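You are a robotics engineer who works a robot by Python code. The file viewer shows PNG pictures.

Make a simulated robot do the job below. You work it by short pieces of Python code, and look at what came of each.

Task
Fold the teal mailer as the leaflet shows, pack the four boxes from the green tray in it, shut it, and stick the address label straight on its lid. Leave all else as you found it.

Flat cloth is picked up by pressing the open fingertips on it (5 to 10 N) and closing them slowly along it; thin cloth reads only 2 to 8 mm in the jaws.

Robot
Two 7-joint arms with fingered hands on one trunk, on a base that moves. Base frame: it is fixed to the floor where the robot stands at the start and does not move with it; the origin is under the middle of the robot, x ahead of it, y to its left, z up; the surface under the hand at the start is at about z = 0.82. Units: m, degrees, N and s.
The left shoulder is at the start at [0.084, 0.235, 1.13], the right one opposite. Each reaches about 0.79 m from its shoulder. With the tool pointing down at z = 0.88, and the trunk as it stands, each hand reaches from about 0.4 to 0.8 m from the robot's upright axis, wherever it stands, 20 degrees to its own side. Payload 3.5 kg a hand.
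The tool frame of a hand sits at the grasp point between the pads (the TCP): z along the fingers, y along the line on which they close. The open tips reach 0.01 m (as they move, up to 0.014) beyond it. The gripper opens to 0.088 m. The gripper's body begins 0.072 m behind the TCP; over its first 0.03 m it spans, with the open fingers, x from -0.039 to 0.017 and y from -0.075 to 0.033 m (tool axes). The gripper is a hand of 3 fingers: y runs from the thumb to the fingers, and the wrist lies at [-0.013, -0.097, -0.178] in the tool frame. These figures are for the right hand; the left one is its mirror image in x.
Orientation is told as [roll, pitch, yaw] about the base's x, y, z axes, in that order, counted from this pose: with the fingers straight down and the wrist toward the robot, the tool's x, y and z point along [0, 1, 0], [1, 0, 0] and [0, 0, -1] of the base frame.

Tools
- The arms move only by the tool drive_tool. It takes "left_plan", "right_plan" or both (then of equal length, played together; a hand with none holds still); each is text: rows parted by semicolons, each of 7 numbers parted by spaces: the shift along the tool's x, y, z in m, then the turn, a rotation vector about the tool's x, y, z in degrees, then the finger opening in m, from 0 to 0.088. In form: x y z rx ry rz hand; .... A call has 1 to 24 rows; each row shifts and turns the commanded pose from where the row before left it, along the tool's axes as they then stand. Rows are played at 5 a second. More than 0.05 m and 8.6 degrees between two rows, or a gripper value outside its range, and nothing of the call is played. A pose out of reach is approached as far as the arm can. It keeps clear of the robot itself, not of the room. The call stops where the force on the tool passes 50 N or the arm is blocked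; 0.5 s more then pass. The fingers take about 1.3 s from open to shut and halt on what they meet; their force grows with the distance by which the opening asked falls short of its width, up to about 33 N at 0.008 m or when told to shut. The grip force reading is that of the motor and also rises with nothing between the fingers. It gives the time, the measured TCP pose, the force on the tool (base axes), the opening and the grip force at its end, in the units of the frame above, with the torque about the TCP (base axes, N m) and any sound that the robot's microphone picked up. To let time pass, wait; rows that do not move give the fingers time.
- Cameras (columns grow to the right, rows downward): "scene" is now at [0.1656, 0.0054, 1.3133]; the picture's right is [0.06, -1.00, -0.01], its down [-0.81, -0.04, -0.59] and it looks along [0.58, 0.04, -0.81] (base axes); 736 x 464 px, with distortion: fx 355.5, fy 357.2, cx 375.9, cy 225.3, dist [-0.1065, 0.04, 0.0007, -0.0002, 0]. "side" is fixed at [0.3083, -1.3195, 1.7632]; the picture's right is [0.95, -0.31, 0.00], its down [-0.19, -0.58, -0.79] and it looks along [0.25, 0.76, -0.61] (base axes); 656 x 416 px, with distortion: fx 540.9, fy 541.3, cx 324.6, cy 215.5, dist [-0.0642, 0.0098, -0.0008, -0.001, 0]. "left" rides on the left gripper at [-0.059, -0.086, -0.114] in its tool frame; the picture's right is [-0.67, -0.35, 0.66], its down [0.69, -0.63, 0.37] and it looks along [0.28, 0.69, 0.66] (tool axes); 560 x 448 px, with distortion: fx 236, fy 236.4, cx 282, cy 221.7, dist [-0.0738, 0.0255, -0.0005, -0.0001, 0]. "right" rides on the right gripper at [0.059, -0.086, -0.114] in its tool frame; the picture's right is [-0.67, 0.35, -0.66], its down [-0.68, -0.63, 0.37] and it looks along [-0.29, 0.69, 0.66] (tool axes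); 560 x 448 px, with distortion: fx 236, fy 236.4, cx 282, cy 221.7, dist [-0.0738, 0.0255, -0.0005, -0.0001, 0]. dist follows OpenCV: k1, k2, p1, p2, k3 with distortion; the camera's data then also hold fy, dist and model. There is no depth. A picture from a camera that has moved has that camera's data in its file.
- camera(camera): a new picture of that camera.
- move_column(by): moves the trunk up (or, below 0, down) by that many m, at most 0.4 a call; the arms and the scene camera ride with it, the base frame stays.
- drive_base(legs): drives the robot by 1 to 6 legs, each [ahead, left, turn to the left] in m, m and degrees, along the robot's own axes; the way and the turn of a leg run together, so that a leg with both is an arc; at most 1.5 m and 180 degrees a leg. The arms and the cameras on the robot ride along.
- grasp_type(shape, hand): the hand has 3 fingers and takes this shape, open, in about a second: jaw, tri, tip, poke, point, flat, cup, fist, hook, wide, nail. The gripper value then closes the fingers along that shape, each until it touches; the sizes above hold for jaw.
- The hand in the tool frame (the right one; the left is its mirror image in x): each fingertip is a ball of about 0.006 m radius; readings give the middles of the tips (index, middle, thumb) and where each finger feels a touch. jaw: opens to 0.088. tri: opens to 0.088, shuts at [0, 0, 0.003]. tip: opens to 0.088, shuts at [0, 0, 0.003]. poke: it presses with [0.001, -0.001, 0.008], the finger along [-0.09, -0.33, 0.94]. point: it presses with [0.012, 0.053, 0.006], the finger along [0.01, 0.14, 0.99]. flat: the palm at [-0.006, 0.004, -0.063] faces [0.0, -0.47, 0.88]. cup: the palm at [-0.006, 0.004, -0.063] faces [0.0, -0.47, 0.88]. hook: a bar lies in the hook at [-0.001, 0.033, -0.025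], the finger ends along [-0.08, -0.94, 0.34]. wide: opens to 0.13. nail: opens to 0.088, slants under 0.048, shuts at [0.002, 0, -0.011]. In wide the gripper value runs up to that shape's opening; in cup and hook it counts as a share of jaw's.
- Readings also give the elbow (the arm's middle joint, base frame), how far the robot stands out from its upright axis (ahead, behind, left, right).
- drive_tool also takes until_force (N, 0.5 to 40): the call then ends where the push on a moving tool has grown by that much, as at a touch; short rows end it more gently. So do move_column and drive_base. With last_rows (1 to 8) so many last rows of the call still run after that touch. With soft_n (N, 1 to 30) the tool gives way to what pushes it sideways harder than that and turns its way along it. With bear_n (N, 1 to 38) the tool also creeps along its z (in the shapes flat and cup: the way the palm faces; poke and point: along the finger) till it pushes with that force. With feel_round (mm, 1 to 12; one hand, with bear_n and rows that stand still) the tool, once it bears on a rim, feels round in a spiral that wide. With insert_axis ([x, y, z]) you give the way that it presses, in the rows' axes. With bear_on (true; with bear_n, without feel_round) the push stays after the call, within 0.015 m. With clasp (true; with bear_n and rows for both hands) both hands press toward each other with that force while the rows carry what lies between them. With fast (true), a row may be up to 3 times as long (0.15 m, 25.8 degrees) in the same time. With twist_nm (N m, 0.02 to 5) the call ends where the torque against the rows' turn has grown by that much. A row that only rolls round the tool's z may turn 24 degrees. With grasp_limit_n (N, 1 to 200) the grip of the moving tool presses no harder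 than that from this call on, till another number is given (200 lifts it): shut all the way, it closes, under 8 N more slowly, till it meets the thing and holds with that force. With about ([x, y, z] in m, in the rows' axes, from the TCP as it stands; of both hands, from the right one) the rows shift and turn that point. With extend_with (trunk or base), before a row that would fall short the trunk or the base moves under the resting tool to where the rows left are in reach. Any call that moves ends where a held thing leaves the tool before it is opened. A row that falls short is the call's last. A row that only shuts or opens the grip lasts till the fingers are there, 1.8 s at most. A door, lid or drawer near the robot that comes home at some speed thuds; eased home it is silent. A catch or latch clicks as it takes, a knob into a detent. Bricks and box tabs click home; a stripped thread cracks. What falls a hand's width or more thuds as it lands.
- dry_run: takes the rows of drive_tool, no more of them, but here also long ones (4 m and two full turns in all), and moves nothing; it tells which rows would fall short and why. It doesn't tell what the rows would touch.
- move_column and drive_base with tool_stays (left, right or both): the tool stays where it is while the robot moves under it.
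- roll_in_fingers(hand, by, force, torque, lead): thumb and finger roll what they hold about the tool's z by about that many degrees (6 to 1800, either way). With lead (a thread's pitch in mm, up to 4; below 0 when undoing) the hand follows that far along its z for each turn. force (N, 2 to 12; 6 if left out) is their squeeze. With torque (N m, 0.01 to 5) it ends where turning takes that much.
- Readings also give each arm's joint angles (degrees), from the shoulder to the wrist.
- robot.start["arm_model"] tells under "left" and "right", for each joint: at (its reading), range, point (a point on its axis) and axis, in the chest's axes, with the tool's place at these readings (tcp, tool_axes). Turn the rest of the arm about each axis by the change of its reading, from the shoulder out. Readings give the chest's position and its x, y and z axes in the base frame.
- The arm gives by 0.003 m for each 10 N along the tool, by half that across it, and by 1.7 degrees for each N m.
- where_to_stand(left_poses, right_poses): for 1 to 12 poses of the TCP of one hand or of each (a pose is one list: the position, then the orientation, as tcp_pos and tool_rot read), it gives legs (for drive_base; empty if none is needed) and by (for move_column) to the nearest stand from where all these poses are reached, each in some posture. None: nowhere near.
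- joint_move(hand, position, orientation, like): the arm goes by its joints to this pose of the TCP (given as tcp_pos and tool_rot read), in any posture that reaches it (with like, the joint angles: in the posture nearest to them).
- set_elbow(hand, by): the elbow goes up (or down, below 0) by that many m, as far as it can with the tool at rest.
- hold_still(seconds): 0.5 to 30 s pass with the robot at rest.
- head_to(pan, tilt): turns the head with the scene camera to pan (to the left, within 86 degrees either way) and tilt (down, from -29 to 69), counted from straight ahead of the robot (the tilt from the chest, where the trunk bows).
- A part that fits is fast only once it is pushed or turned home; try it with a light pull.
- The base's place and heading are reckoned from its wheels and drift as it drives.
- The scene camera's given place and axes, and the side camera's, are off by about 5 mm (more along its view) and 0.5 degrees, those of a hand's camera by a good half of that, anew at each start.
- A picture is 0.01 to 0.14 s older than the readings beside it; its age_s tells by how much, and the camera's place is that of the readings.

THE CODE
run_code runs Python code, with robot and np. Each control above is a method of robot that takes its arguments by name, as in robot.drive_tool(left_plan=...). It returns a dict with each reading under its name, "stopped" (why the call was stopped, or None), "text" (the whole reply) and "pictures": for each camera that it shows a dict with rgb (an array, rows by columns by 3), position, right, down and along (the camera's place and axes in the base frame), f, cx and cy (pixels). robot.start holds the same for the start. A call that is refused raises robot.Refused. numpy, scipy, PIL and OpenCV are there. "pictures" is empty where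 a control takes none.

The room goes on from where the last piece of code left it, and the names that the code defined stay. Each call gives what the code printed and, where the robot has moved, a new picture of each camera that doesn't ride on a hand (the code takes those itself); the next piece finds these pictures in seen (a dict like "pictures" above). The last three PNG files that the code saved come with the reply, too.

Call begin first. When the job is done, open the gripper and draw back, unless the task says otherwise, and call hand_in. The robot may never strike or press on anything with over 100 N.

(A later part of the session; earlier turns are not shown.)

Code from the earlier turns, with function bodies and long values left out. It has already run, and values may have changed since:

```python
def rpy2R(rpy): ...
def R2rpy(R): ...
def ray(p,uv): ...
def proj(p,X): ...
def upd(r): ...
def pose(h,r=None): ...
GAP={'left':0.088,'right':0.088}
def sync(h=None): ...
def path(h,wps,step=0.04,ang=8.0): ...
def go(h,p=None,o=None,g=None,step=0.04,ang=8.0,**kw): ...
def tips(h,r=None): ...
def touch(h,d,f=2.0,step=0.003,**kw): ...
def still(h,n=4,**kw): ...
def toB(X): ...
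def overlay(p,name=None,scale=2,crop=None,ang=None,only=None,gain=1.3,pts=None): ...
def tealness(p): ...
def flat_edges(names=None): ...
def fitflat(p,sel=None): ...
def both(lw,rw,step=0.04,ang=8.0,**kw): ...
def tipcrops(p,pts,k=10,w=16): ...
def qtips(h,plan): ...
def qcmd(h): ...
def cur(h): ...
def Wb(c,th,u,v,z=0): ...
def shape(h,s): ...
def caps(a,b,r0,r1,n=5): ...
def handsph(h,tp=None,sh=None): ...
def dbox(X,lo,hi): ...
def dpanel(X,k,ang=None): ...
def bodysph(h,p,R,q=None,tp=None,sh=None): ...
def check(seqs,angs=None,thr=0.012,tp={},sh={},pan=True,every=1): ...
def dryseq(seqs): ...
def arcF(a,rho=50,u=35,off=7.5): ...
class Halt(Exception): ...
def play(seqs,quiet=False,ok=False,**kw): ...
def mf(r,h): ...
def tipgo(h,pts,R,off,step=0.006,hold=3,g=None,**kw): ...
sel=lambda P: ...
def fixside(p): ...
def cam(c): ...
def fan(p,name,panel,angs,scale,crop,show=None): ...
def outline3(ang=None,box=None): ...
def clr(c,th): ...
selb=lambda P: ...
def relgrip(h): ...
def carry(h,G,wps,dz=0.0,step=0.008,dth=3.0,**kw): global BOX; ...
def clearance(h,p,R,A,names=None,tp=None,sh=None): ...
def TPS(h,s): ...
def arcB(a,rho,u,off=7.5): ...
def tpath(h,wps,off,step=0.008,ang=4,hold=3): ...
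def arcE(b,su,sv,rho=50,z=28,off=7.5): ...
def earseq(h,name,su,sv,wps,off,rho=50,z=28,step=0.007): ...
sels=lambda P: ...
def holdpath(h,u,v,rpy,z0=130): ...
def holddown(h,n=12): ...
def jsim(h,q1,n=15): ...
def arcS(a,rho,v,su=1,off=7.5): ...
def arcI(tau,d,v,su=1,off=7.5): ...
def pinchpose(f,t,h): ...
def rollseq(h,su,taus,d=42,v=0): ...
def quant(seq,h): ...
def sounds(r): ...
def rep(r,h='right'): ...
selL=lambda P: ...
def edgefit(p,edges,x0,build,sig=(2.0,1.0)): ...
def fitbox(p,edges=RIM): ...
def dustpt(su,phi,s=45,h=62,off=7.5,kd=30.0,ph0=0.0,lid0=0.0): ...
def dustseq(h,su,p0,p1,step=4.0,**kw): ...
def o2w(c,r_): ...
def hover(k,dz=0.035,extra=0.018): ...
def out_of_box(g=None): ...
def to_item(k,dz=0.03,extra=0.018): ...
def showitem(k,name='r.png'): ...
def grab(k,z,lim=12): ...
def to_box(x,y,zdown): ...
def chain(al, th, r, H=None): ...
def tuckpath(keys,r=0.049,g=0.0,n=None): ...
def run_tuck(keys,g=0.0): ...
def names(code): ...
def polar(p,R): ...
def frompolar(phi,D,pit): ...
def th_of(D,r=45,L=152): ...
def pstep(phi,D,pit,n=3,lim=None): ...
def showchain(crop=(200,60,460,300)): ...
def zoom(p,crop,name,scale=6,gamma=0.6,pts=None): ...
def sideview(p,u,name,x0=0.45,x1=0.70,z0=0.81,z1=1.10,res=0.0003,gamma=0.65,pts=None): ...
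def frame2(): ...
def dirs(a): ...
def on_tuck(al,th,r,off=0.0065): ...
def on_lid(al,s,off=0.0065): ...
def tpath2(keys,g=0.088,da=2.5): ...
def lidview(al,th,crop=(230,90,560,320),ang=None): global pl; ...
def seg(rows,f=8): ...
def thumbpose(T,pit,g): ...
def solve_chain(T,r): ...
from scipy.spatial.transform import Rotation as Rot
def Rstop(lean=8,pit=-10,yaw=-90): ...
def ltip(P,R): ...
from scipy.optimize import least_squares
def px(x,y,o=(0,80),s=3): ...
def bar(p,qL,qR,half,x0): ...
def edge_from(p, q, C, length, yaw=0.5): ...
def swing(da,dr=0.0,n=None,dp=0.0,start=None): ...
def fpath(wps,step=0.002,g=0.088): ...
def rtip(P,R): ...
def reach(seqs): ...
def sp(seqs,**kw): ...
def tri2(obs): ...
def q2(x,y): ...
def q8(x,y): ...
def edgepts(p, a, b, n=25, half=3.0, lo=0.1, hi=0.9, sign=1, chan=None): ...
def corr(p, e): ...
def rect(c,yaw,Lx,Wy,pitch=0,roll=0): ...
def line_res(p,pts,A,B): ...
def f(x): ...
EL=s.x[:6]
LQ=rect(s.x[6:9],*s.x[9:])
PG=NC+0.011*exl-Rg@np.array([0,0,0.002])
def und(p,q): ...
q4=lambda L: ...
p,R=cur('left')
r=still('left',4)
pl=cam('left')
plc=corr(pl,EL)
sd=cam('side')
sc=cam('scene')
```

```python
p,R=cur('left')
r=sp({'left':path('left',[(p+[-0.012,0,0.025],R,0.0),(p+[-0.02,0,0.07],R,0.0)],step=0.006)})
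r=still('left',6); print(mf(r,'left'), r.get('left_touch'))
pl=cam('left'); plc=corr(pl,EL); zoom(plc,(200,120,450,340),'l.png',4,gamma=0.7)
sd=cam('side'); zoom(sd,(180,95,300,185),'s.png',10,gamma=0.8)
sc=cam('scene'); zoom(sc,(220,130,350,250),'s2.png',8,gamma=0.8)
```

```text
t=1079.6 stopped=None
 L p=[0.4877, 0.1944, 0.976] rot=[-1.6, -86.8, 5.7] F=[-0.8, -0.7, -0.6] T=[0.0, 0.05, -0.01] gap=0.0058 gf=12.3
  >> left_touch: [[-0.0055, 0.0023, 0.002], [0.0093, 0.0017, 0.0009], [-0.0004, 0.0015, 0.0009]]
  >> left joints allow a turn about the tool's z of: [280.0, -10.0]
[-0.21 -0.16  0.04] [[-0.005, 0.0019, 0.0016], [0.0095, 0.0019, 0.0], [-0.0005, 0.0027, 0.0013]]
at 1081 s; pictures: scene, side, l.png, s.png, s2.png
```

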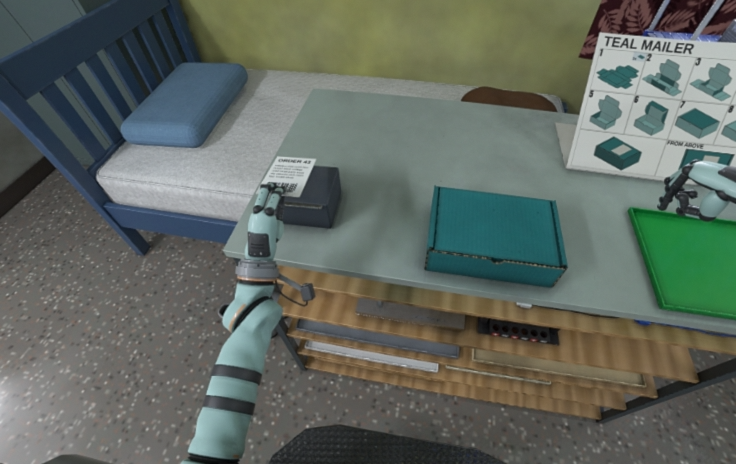

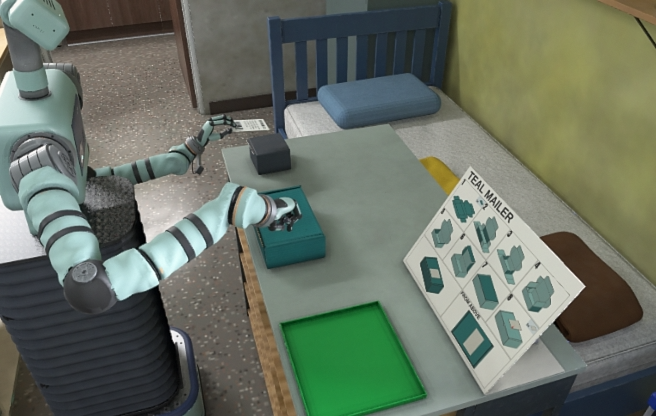

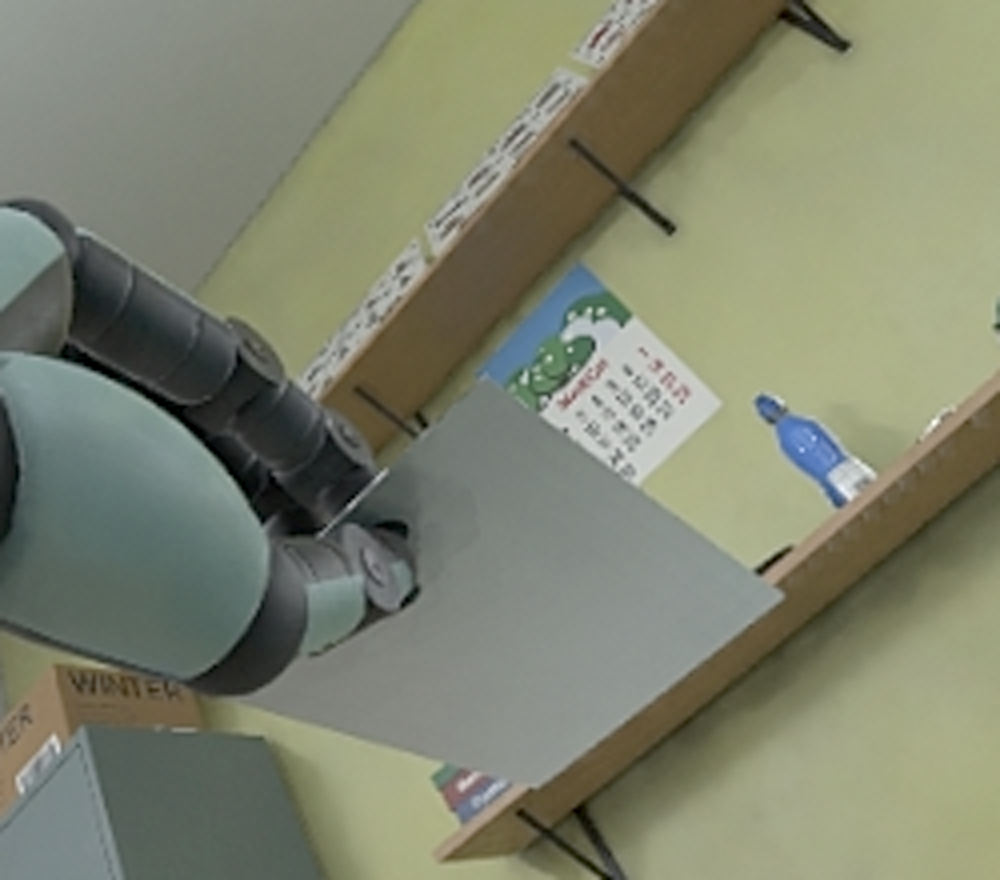

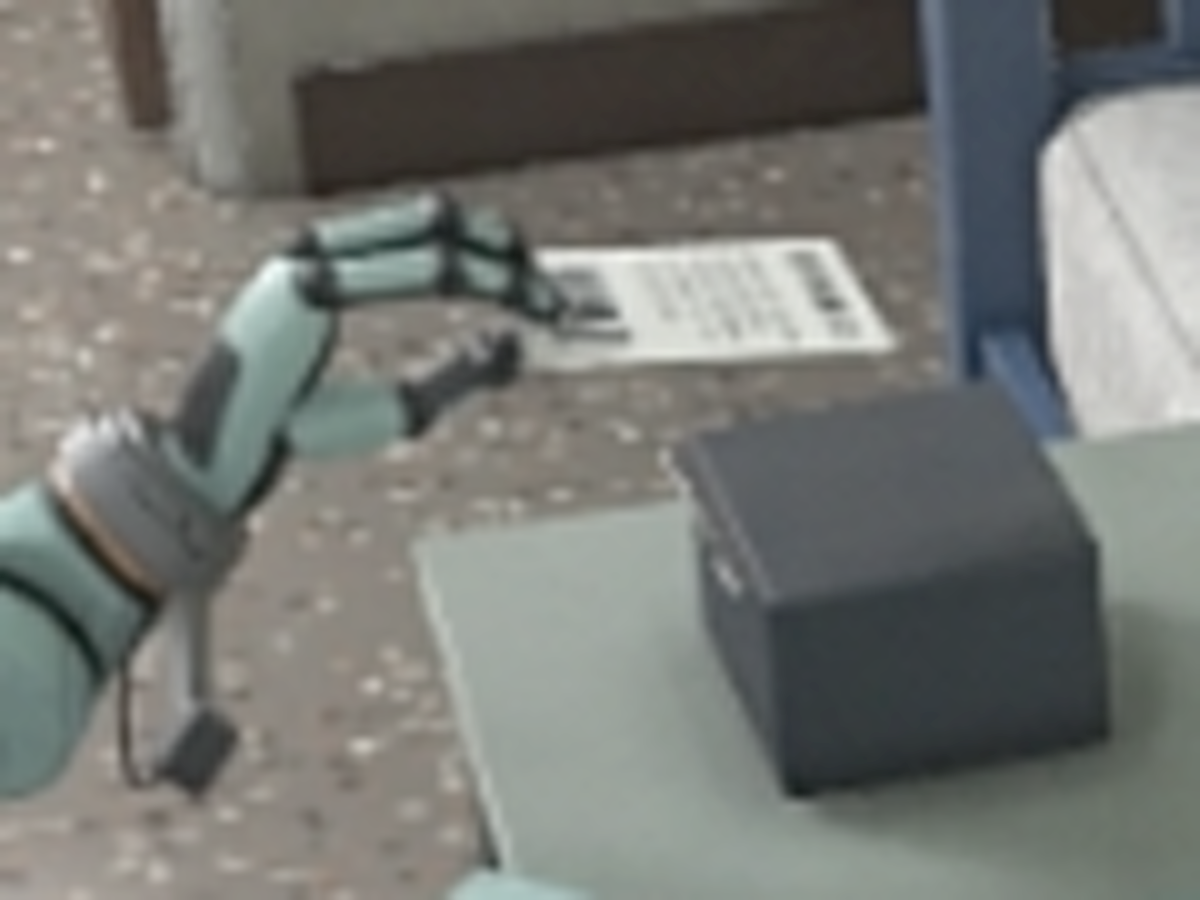

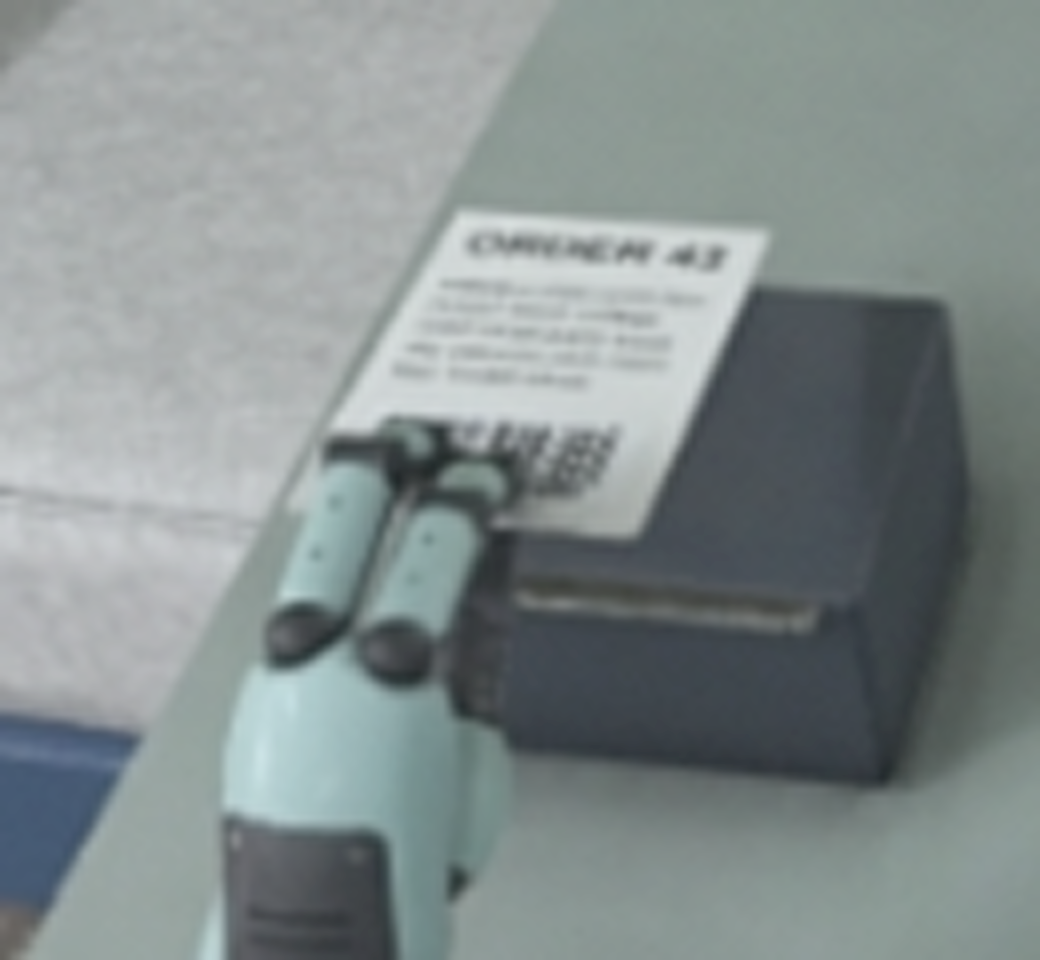

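```python
LX,LW=0.1132,0.0757
ql=lambda x,y:px(x,y,(200,120),4); qs=lambda x,y:px(x,y,(220,130),8)
def fitlabel(views,x0,prior=None,show=True):
    # views: list of (cam, [(edge, pts)], weight)
    def f(x):
        Q_=rect(x[:3],x[3],LX,LW,x[4],x[5]); res=[]
        for p_,obs,wt in views:
            for (a,b),pts in obs:
                if len(pts): res.append(line_res(p_,pts,Q_[a],Q_[b])*wt*np.sqrt(3/len(pts)))
        if prior is not None: res.append(prior(x))
        return np.concatenate(res)
    s=least_squares(f,x0,x_scale=[.001]*3+[1]*3,loss='soft_l1')
    if show: print(np.round(s.x,4),'cost',round(s.cost,2))
    return s.x
oL=[(('FR','NR'),edgepts(plc,ql(786,594),ql(486,376),half=2,sign=0)),(('FL','FR'),edgepts(plc,ql(535,788),ql(786,594),half=2,sign=0)),(('NL','FL'),edgepts(plc,ql(240,700),ql(535,788),half=2,sign=0,hi=0.6)),(('NR','NL'),edgepts(plc,ql(486,376),ql(322,533),half=2,sign=0,hi=0.55))]
oS=[(('FL','FR'),edgepts(sc,qs(457,211),qs(771,231),half=2,sign=0)),(('FR','NR'),edgepts(sc,qs(771,231),qs(638,535),half=2,sign=0)),(('NL','FL'),edgepts(sc,qs(290,510),qs(457,211),half=2,sign=0,lo=0.35)),(('NR','NL'),edgepts(sc,qs(638,535),qs(290,510),half=2,sign=0,lo=0.05,hi=0.33))]
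print([len(o[1]) for o in oL+oS])
x0=[0.535,0.197,0.97,4,9,0]
xa=fitlabel([(plc,oL,1/0.3)],x0); xb=fitlabel([(sc,oS,1/0.3)],x0); xc=fitlabel([(plc,oL,1/0.3),(sc,oS,1/1.0)],x0); xd=fitlabel([(pl,oL,1/0.3)],x0)
p,R=pose('left'); print(p, R2rpy(R), cur('left')[0])
def torel(x,p,R): return R.T@(x[:3]-p), R.T@Rot.from_euler('ZYX',x[3:6],degrees=True).as_matrix()
for x in (xa,xb,xc,xd):
    c,M=torel(x,p,R); print(np.round(c*1000,1), 'near centre',np.round((c-M[:,0]*LX/2)*1000,1),'axis',np.round(M[:,0],3),'wid',np.round(M[:,1],3))
```

```text
[25, 25, 25, 22, 24, 25, 25, 25]
[ 0.5343  0.199   0.969   3.4056  8.8432 -0.9275] cost 6.19
[0.5375 0.1952 0.9708 4.0266 8.1229 0.7068] cost 0.46
[ 0.5355  0.1992  0.9694  3.3129  8.9899 -1.5316] cost 17.26
[0.5336 0.1955 0.9723 3.6403 8.2537 0.7798] cost 6.19
[0.4878 0.1939 0.9756] [ -2.  -86.7   6.2] [0.4878 0.1938 0.9761]
[ 1.7 -3.9 47.1] near centre [ 2.4  1.5 -9.3] axis [-0.013 -0.097  0.995] wid [ 1.    -0.013  0.012]
[-2.4 -1.9 49.9] near centre [-2.2  2.8 -6.5] axis [-0.003 -0.084  0.996] wid [1.    0.014 0.004]
[ 1.8 -3.4 48.3] near centre [ 2.7  2.2 -8.1] axis [-0.015 -0.099  0.995] wid [ 1.    -0.024  0.013]
[-1.8 -0.7 45.9] near centre [ -1.3   4.2 -10.4] axis [-0.009 -0.086  0.996] wid [1.    0.016 0.011]
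at 1081 s; pictures: none, as the robot has not moved
```

```python
p,R=pose('left'); LREL=torel((xb+xd)/2*0.5+xa*0.5,p,R); print(LREL)
r=upd(robot.drive_base(legs=[[0,-0.10,0]])); sync()
r=upd(robot.head_to(pan=-2,tilt=48))
print(pose('left')[0],pose('right')[0], r.get('left_touch'))
g=GAP['right']
Rr=rpy2R([0,-12,70])
w2=path('right',[(rtip((0.60,-0.33,1.0),Rr),Rr,g)],step=0.035)
sp({'right':w2})
sc=cam('scene'); zoom(sc,(260,130,490,280),'s.png',6,gamma=0.8)
pr=cam('right'); zoom(pr,(0,0,560,448),'r.png',2,gamma=0.8)
```

```text
(array([-0.0002, -0.0026,  0.0475]), array([[-0.0098,  1.    , -0.0019],
       [-0.091 ,  0.001 ,  0.9959],
       [ 0.9958,  0.0099,  0.091 ]]))
[0.4889 0.0921 0.9764] [ 0.5213 -0.5013  1.0206] [[-0.0053, 0.002, 0.0012], [0.0097, 0.0023, 0.0013], [-0.0009, 0.0019, 0.0013]]
t=1085.6 stopped=None
 R p=[0.6006, -0.3315, 1.0033] rot=[0.1, -11.9, 70.0] F=[0.1, -0.5, 0.2] T=[0.02, 0.02, -0.02] gap=0.0001 gf=0.1
  >> left_touch: [[-0.0058, 0.0021, 0.0019], [0.0093, 0.0024, 0.0013], [-0.0015, 0.0013, 0.0014]]
  >> right joints allow a turn about the tool's z of: [140.0, -50.0]
at 1086 s; pictures: scene, side, s.png, r.png
```

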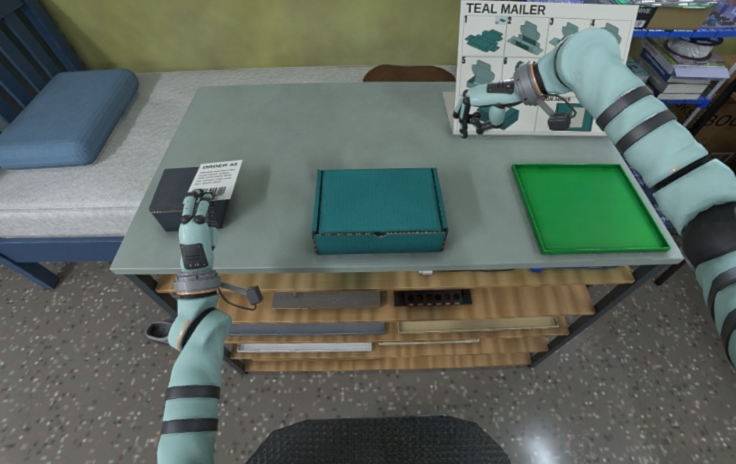

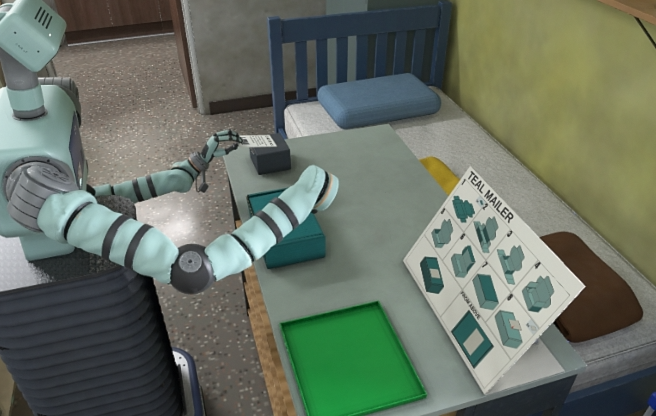

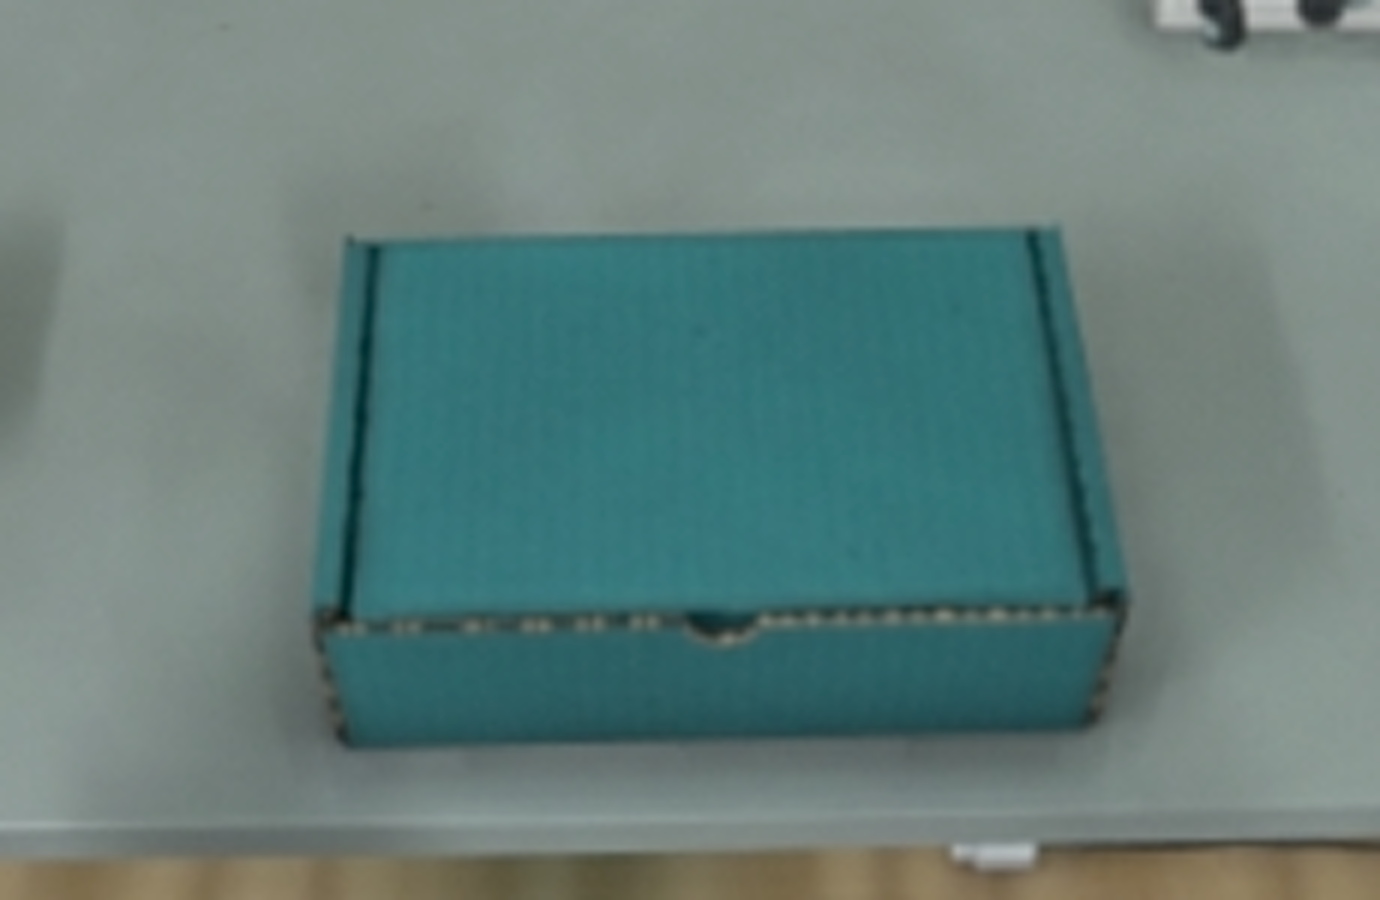

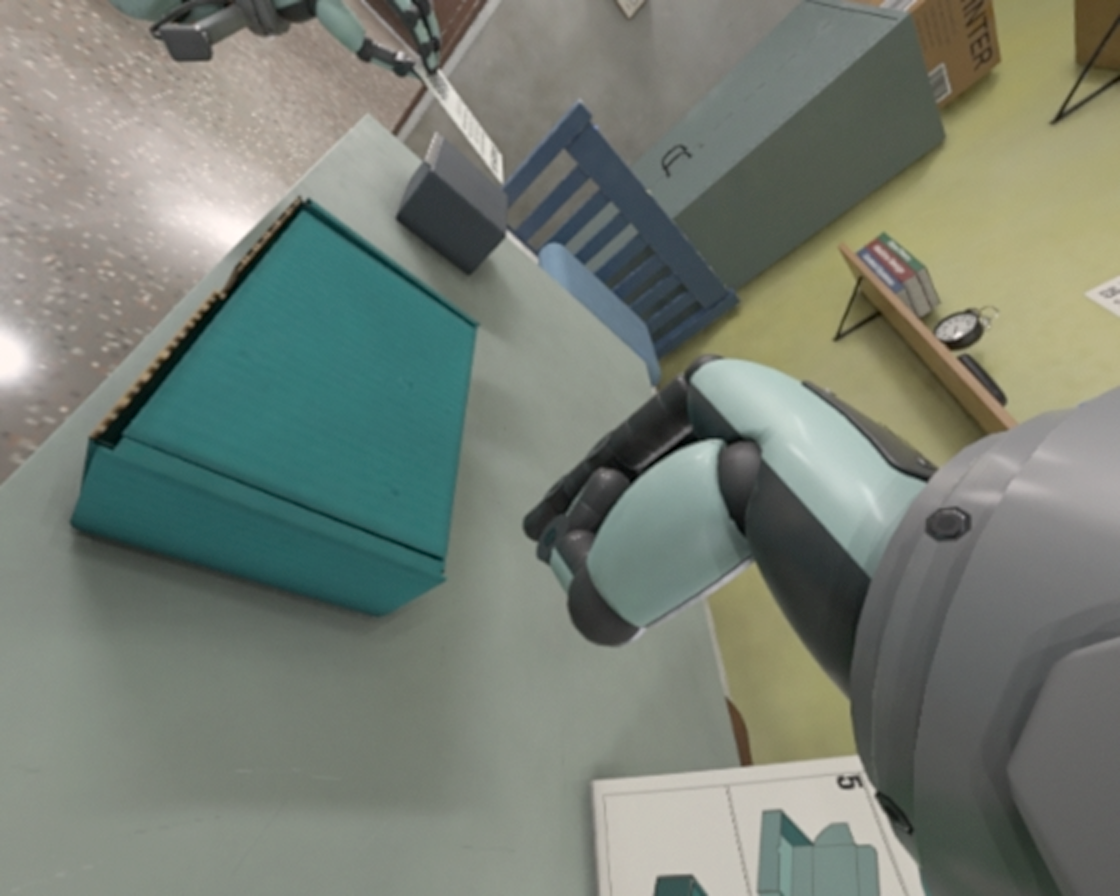

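```python
q6=lambda x,y:px(x,y,(260,130),6)
def onplane(p,pts,z):
    d=np.array(ray(p,pts)).reshape(-1,3); o=np.array(p['position']); return o+d*((z-o[2])/d[:,2])[:,None]
def lin(P):
    c=P.mean(0); v=np.linalg.svd(P[:,:2]-c[:2])[2][0]; a=np.degrees(np.arctan2(v[1],v[0])); return np.round(c,4), round((a+45)%90-45,2)
for nm,a,b,z in [('back',(380,242),(1030,228),0.893),('left',(347,243),(313,610),0.893),('right',(1060,230),(1128,592),0.893),('frontbot',(350,748),(1085,730),0.8205)]:
    print('scene',nm,lin(onplane(sc,edgepts(sc,q6(*a),q6(*b),half=2,sign=0),z)))
for nm,a,b,z in [('back',(477,324),(445,557),0.893),('left',(309,200),(479,324),0.893),('rightbot',(72,524),(382,616),0.8205),('fronttop',(300,199),(92,436),0.893),('lidright',(127,436),(443,558),0.892)]:
    print('right',nm,lin(onplane(pr,edgepts(pr,q2(*a),q2(*b),half=2,sign=0),z)))
print(onplane(sc,np.array([q6(335,628),q6(1110,610),q6(722,620)]),0.893))
```

```text
scene back (array([ 0.6329, -0.1814,  0.893 ]), np.float64(0.46))
scene left (array([ 0.5522, -0.0633,  0.893 ]), np.float64(0.64))
scene right (array([ 0.5539, -0.3003,  0.893 ]), np.float64(0.62))
scene frontbot (array([ 0.4814, -0.1822,  0.8205]), np.float64(0.49))
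right back (array([ 0.6316, -0.1938,  0.893 ]), np.float64(0.61))
right left (array([ 0.5546, -0.0667,  0.893 ]), np.float64(-2.6))
right rightbot (array([ 0.5441, -0.2954,  0.8205]), np.float64(0.88))
right fronttop (array([ 0.4774, -0.1942,  0.893 ]), np.float64(-0.52))
right lidright (array([ 0.5346, -0.2888,  0.892 ]), np.float64(1.57))
[[ 0.4756 -0.0719  0.893 ]
 [ 0.4774 -0.2944  0.893 ]
 [ 0.4762 -0.1825  0.893 ]]
at 1086 s; pictures: none, as the robot has not moved
```

```python
YAW=0.55; TC=np.array([0.555,-0.2018]); ZL=0.8935
def hand_for(far,tilt,yaw=YAW,roll=0,rel=None):
    c,M=LREL if rel is None else rel
    Mw=Rot.from_euler('ZYX',[yaw,tilt,roll],degrees=True).as_matrix()
    R=Mw@M.T; cw=np.array(far)-Mw[:,0]*LX/2
    return cw-R@c,R
exb=np.array([np.cos(np.radians(YAW)),np.sin(np.radians(YAW)),0])
FAR=np.r_[TC,ZL]+exb*LX/2
ph,Rh=hand_for(FAR+[0,0,0.015],16.5); print(ph,R2rpy(Rh))
w=path('left',[((0.495,-0.05,0.985),Rh,0.0),(ph+[0,0,0.035],Rh,0.0),(ph,Rh,0.0)],step=0.02,ang=4)
print(reach({'left':w+[(ph+[0,0,-0.018],Rh,0.0),(ph+[-0.04,0,-0.02],Rh,0.0)]})[1])
r=sp({'left':w}); r=still('left',4)
sc=cam('scene'); zoom(sc,(300,130,460,280),'s.png',7,gamma=0.8)
pr=cam('right'); zoom(pr,(0,0,300,320),'r.png',3,gamma=0.8)
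pl=cam('left'); zoom(pl,(200,120,520,400),'l.png',3,gamma=0.7)
```

```text
[ 0.5113 -0.2025  0.9364] [  0.2832 -78.719    0.8402]
every row is in reach

t=1091.2 stopped=None
 L p=[0.511, -0.2034, 0.9364] rot=[0.0, -78.6, 1.1] F=[0.3, 0.4, -0.1] T=[0.03, 0.02, -0.02] gap=0.0049 gf=12.3
  >> left_touch: [[-0.006, 0.0016, 0.0012], [0.0093, 0.0014, 0.0005], [-0.0007, 0.0015, 0.0011]]
  >> left joints allow a turn about the tool's z of: [120.0, -50.0]
at 1092 s; pictures: scene, side, s.png, r.png, l.png
```

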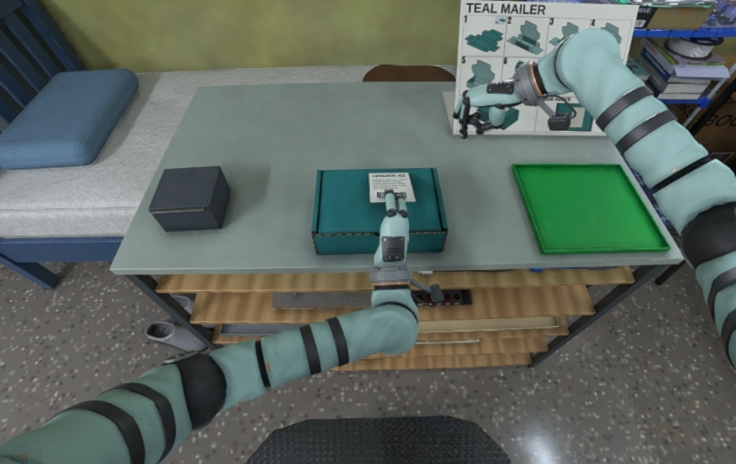

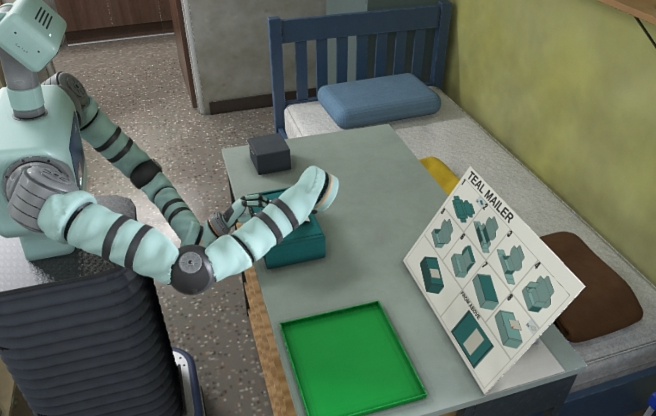

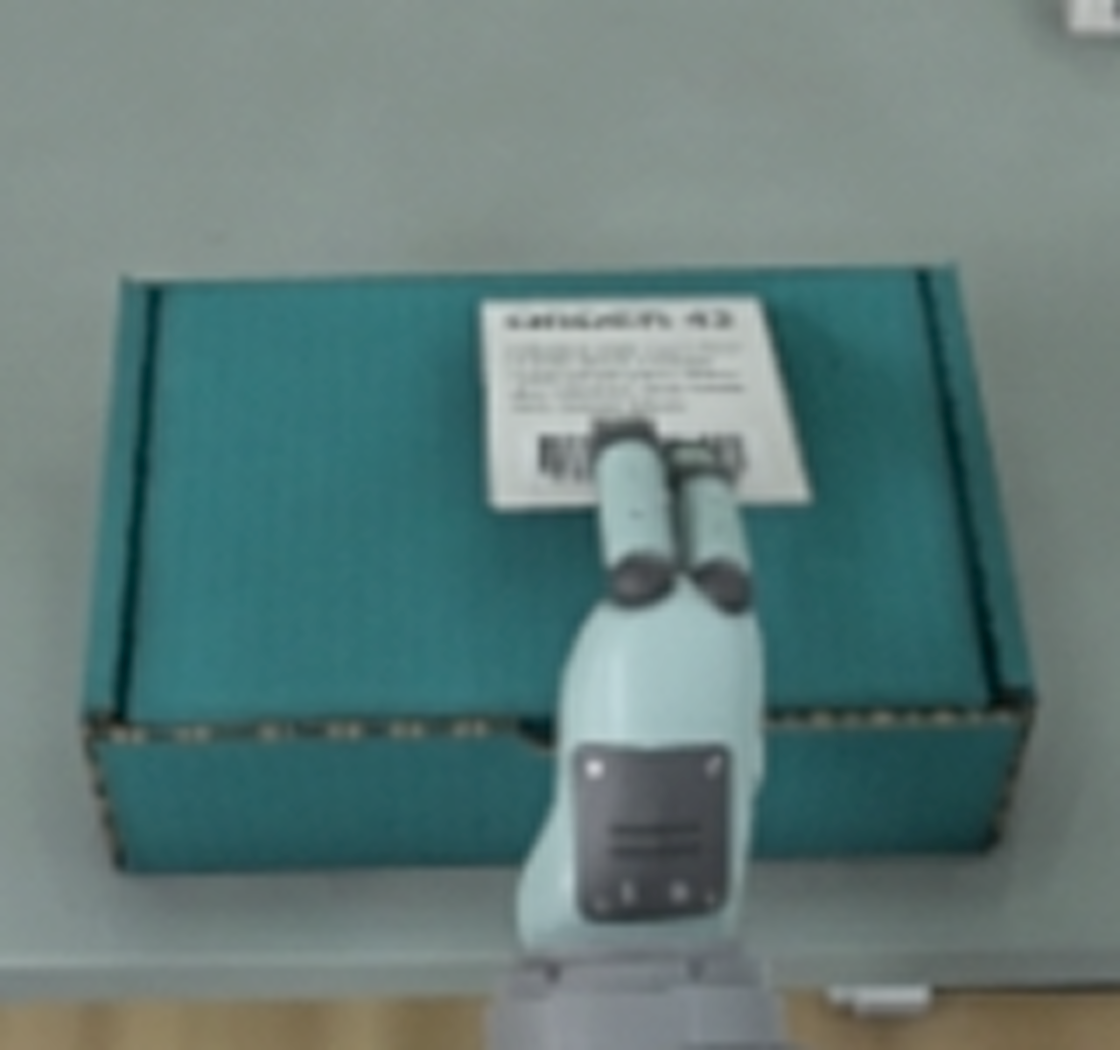

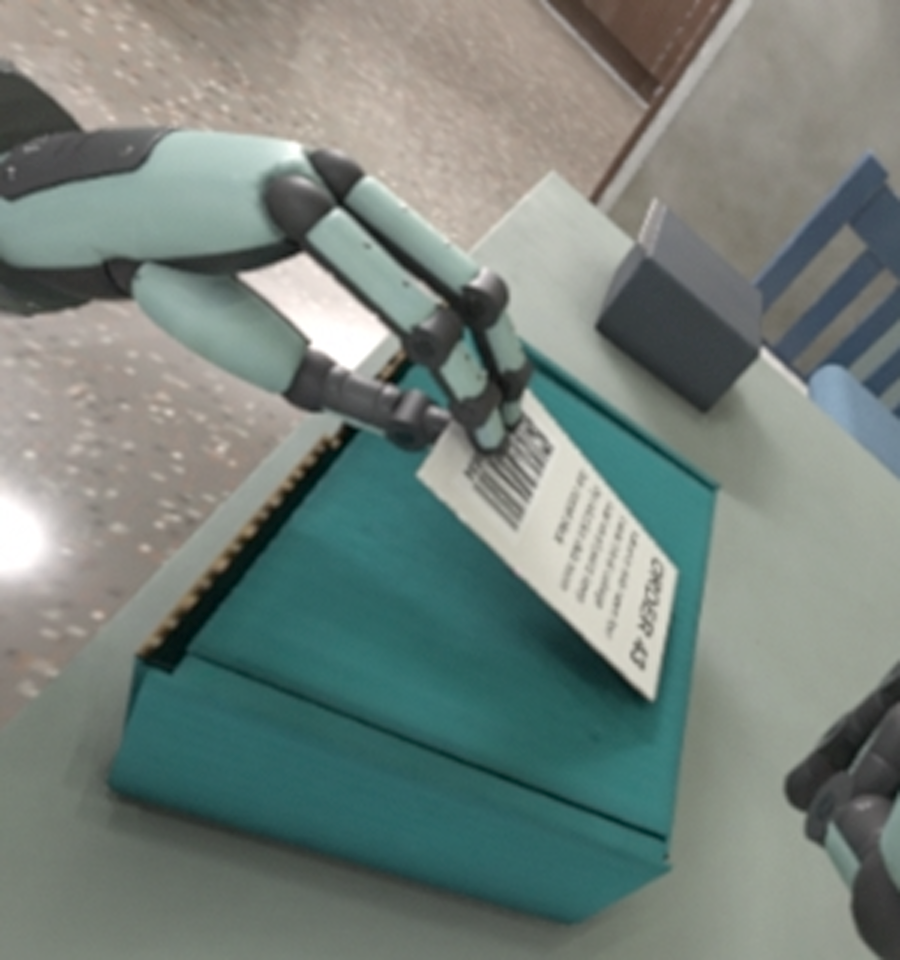

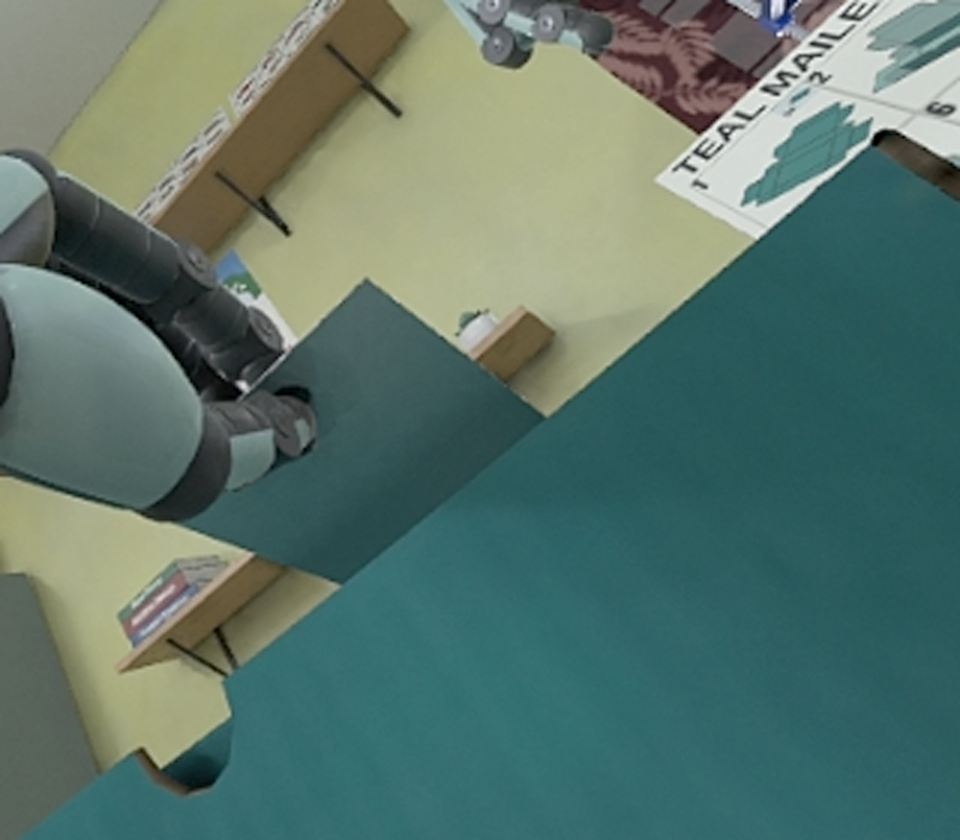

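```python
def obs_from(p,Q_,spec,half=2.5):
    out=[]
    for e,ranges in spec.items():
        pts=[edgepts(p,np.ravel(proj(p,Q_[e[0]])),np.ravel(proj(p,Q_[e[1]])),half=half,sign=0,lo=lo,hi=hi,n=max(6,int(30*(hi-lo))),chan=lambda im:im[...,0]) for lo,hi in ranges]
        pts=[x for x in pts if len(x)]
        out.append((e,np.concatenate(pts) if pts else np.zeros((0,2))))
    return out
def pred_label():
    p,R=pose('left'); c,M=LREL; return np.r_[p+R@c,Rot.from_matrix(R@M).as_euler('ZYX',degrees=True)]
SPS={('FL','FR'):[(.1,.9)],('FR','NR'):[(.1,.9)],('NL','FL'):[(.1,.9)],('NR','NL'):[(.04,.17),(.72,.95)]}
SPR={('FL','FR'):[(.1,.9)],('FR','NR'):[(.1,.9)],('NL','FL'):[(.15,.9)],('NR','NL'):[(.04,.25)]}
def measure(SPS=SPS,SPR=SPR,x=None):
    x=pred_label() if x is None else x; print('pred',np.round(x,4)); res={}
    for nm,p_,spec in [('scene',sc,SPS),('right',pr,SPR)]:
        xx=x.copy()
        for half in (6,2.5):
            o=obs_from(p_,rect(xx[:3],xx[3],LX,LW,xx[4],xx[5]),spec,half)
            xx=fitlabel([(p_,o,1/0.3)],xx,show=False,prior=lambda v:(v-x)/np.array([.004,.004,.002,3,3,1]))
        res[nm]=(xx,o); Q_=rect(xx[:3],xx[3],LX,LW,xx[4],xx[5]); print(nm,np.round(xx,4),'far',np.round((Q_['FL']+Q_['FR'])/2,4))
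    xx=fitlabel([(sc,res['scene'][1],1/0.6),(pr,res['right'][1],1/1.2)],x,show=False); Q_=rect(xx[:3],xx[3],LX,LW,xx[4],xx[5]); print('both',np.round(xx,4),'far',np.round((Q_['FL']+Q_['FR'])/2,4))
    return res
res=measure(); print('target far',FAR)
for nm,a,b,z in [('back',(380,242),(1030,228),0.893),('left',(347,243),(313,610),0.893),('right',(1060,230),(1128,592),0.893)]:
    print('scene',nm,lin(onplane(sc,edgepts(sc,q6(*a),q6(*b),half=2,sign=0),z)))
```

```text
pred [ 0.5571 -0.2023  0.9245  0.5153 16.6185 -0.0591]
scene [ 0.5566 -0.2031  0.924   0.8191 20.0408  0.4738] far [ 0.6098 -0.2023  0.9046]
right [ 0.5596 -0.2026  0.9231  1.116  21.086   0.8173] far [ 0.6124 -0.2016  0.9027]
both [ 0.559  -0.2028  0.9223  1.1909 20.0769  0.5599] far [ 0.6122 -0.2017  0.9029]
target far [ 0.6116 -0.2013  0.8935]
scene back (array([ 0.6327, -0.1817,  0.893 ]), np.float64(0.65))
scene left (array([ 0.5527, -0.0633,  0.893 ]), np.float64(0.72))
scene right (array([ 0.5542, -0.3001,  0.893 ]), np.float64(0.53))
at 1092 s; pictures: none, as the robot has not moved
```

```python
p,R=pose('left'); xm=(res['scene'][0]+res['right'][0])/2; LREL=torel(xm,p,R)
def nudge(d,dyaw=0,piv=None,step=0.002,hold=4,**kw):
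    p,R=cur('left'); piv=p if piv is None else np.array(piv); Qz=Rot.from_euler('z',dyaw,degrees=True).as_matrix()
    rows=path('left',[(piv+Qz@(p-piv)+np.array(d),Qz@R,0.0)],step=step)
    return play({'left':rows+[rows[-1]]*hold},quiet=True,**kw)
r=nudge([0,0.0006,-0.007],-0.35,piv=(0.611,-0.202,0.904))
sc=cam('scene'); pr=cam('right'); res=measure()
zoom(pr,(60,80,260,300),'r.png',5,gamma=0.8)
```

```text
pred [ 0.558  -0.1989  0.9162  0.5895 20.6633  0.7305]
scene [ 0.5578 -0.2017  0.9162  0.6118 19.9537 -0.1575] far [ 0.611  -0.2011  0.8969]
right [ 0.5601 -0.2006  0.9157  0.7883 21.0467  0.3561] far [ 0.613  -0.1999  0.8953]
both [ 0.5594 -0.2014  0.9154  0.8482 20.0428 -0.3029] far [ 0.6126 -0.2006  0.896 ]
at 1094 s; pictures: scene, side, r.png
```

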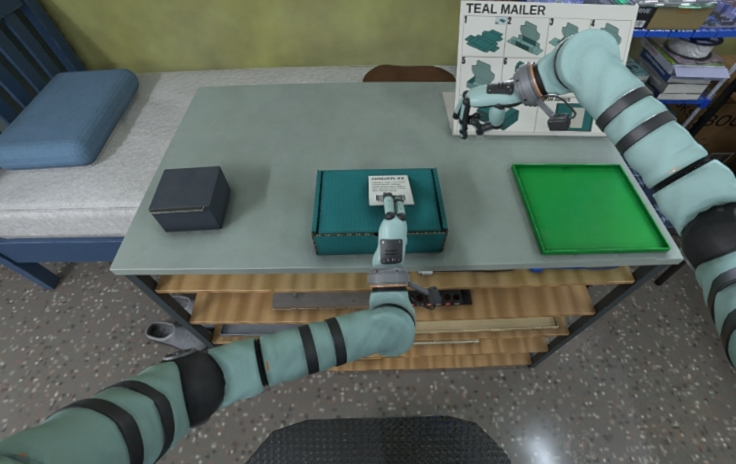

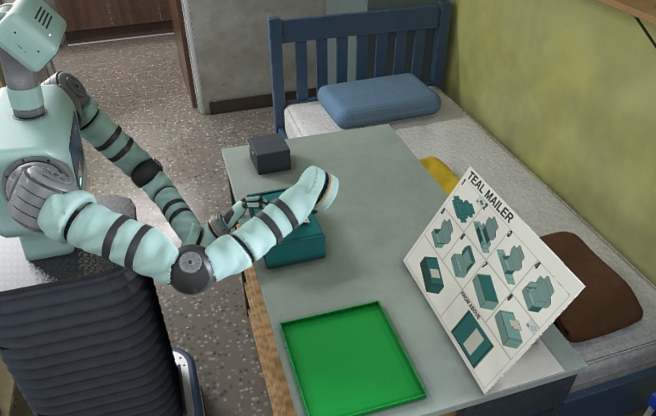

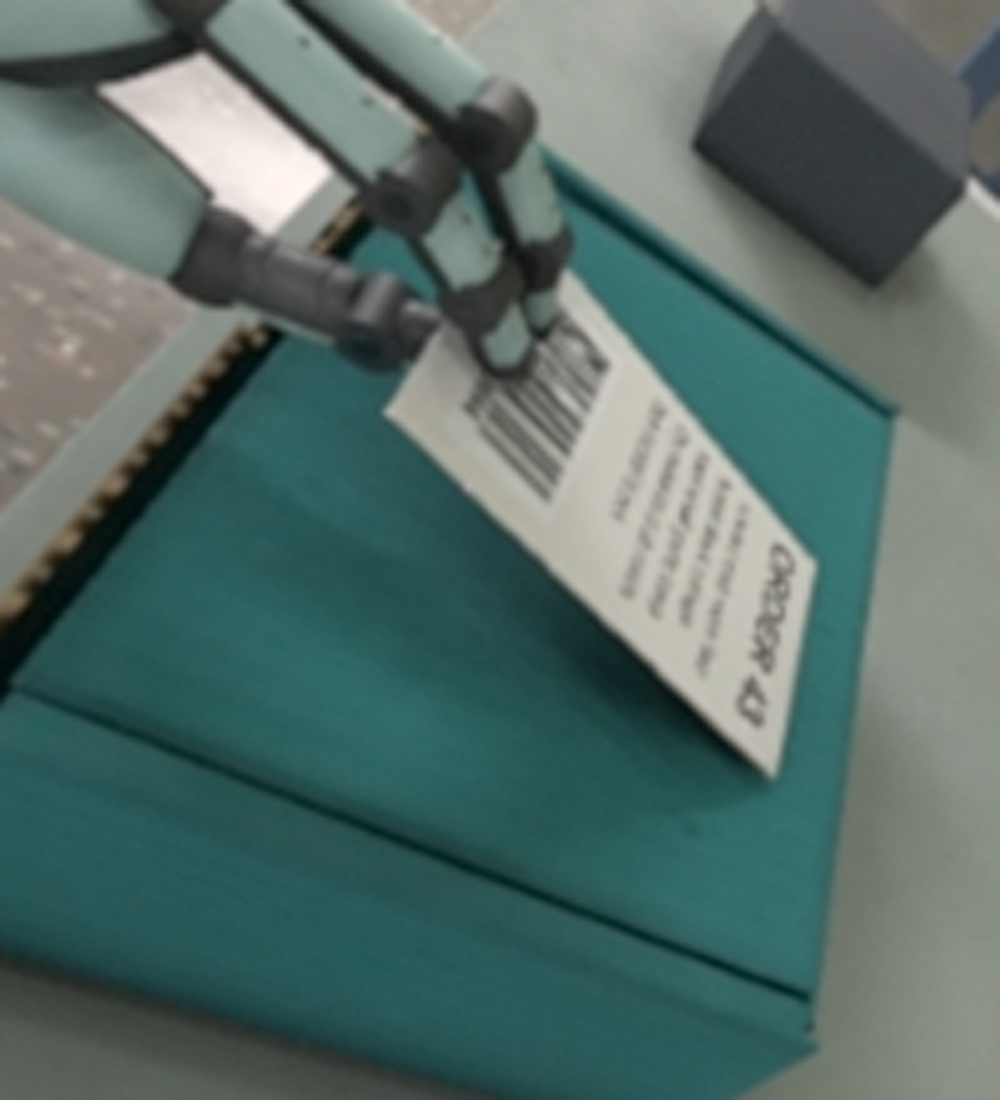

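```python
r=nudge([-0.0003,-0.0003,-0.003],step=0.001,hold=1,until_force=2.5)
r=nudge([-0.0016,0,-0.005],step=0.001,until_force=2.5); print(r['stopped'],sounds(r),mf(r,'left'),pose('left')[0],r.get('left_touch'))
sc=cam('scene'); pr=cam('right')
x=pred_label(); x[2]+=0.002; x[4]-=2.5
res=measure(x=x)
zoom(pr,(60,80,260,300),'r.png',5,gamma=0.8)
```

```text
None [] [-0.18 -0.05 -0.27] [ 0.5091 -0.2017  0.9192] [[-0.0055, 0.0019, 0.0021], [0.009, 0.0022, 0.0007], [-0.0022, 0.0019, 0.0012]]
pred [ 0.5561 -0.2019  0.9081  0.5895 18.1633  0.7305]
scene [ 0.5577 -0.2021  0.91    0.7627 15.6844  0.2198] far [ 0.6122 -0.2014  0.8947]
right [ 0.559  -0.1999  0.9098  0.8401 16.5518  0.3924] far [ 0.6133 -0.1991  0.8937]
both [ 0.5581 -0.2017  0.9104  1.0126 15.8145 -0.076 ] far [ 0.6125 -0.2007  0.895 ]
at 1097 s; pictures: scene, side, r.png
```

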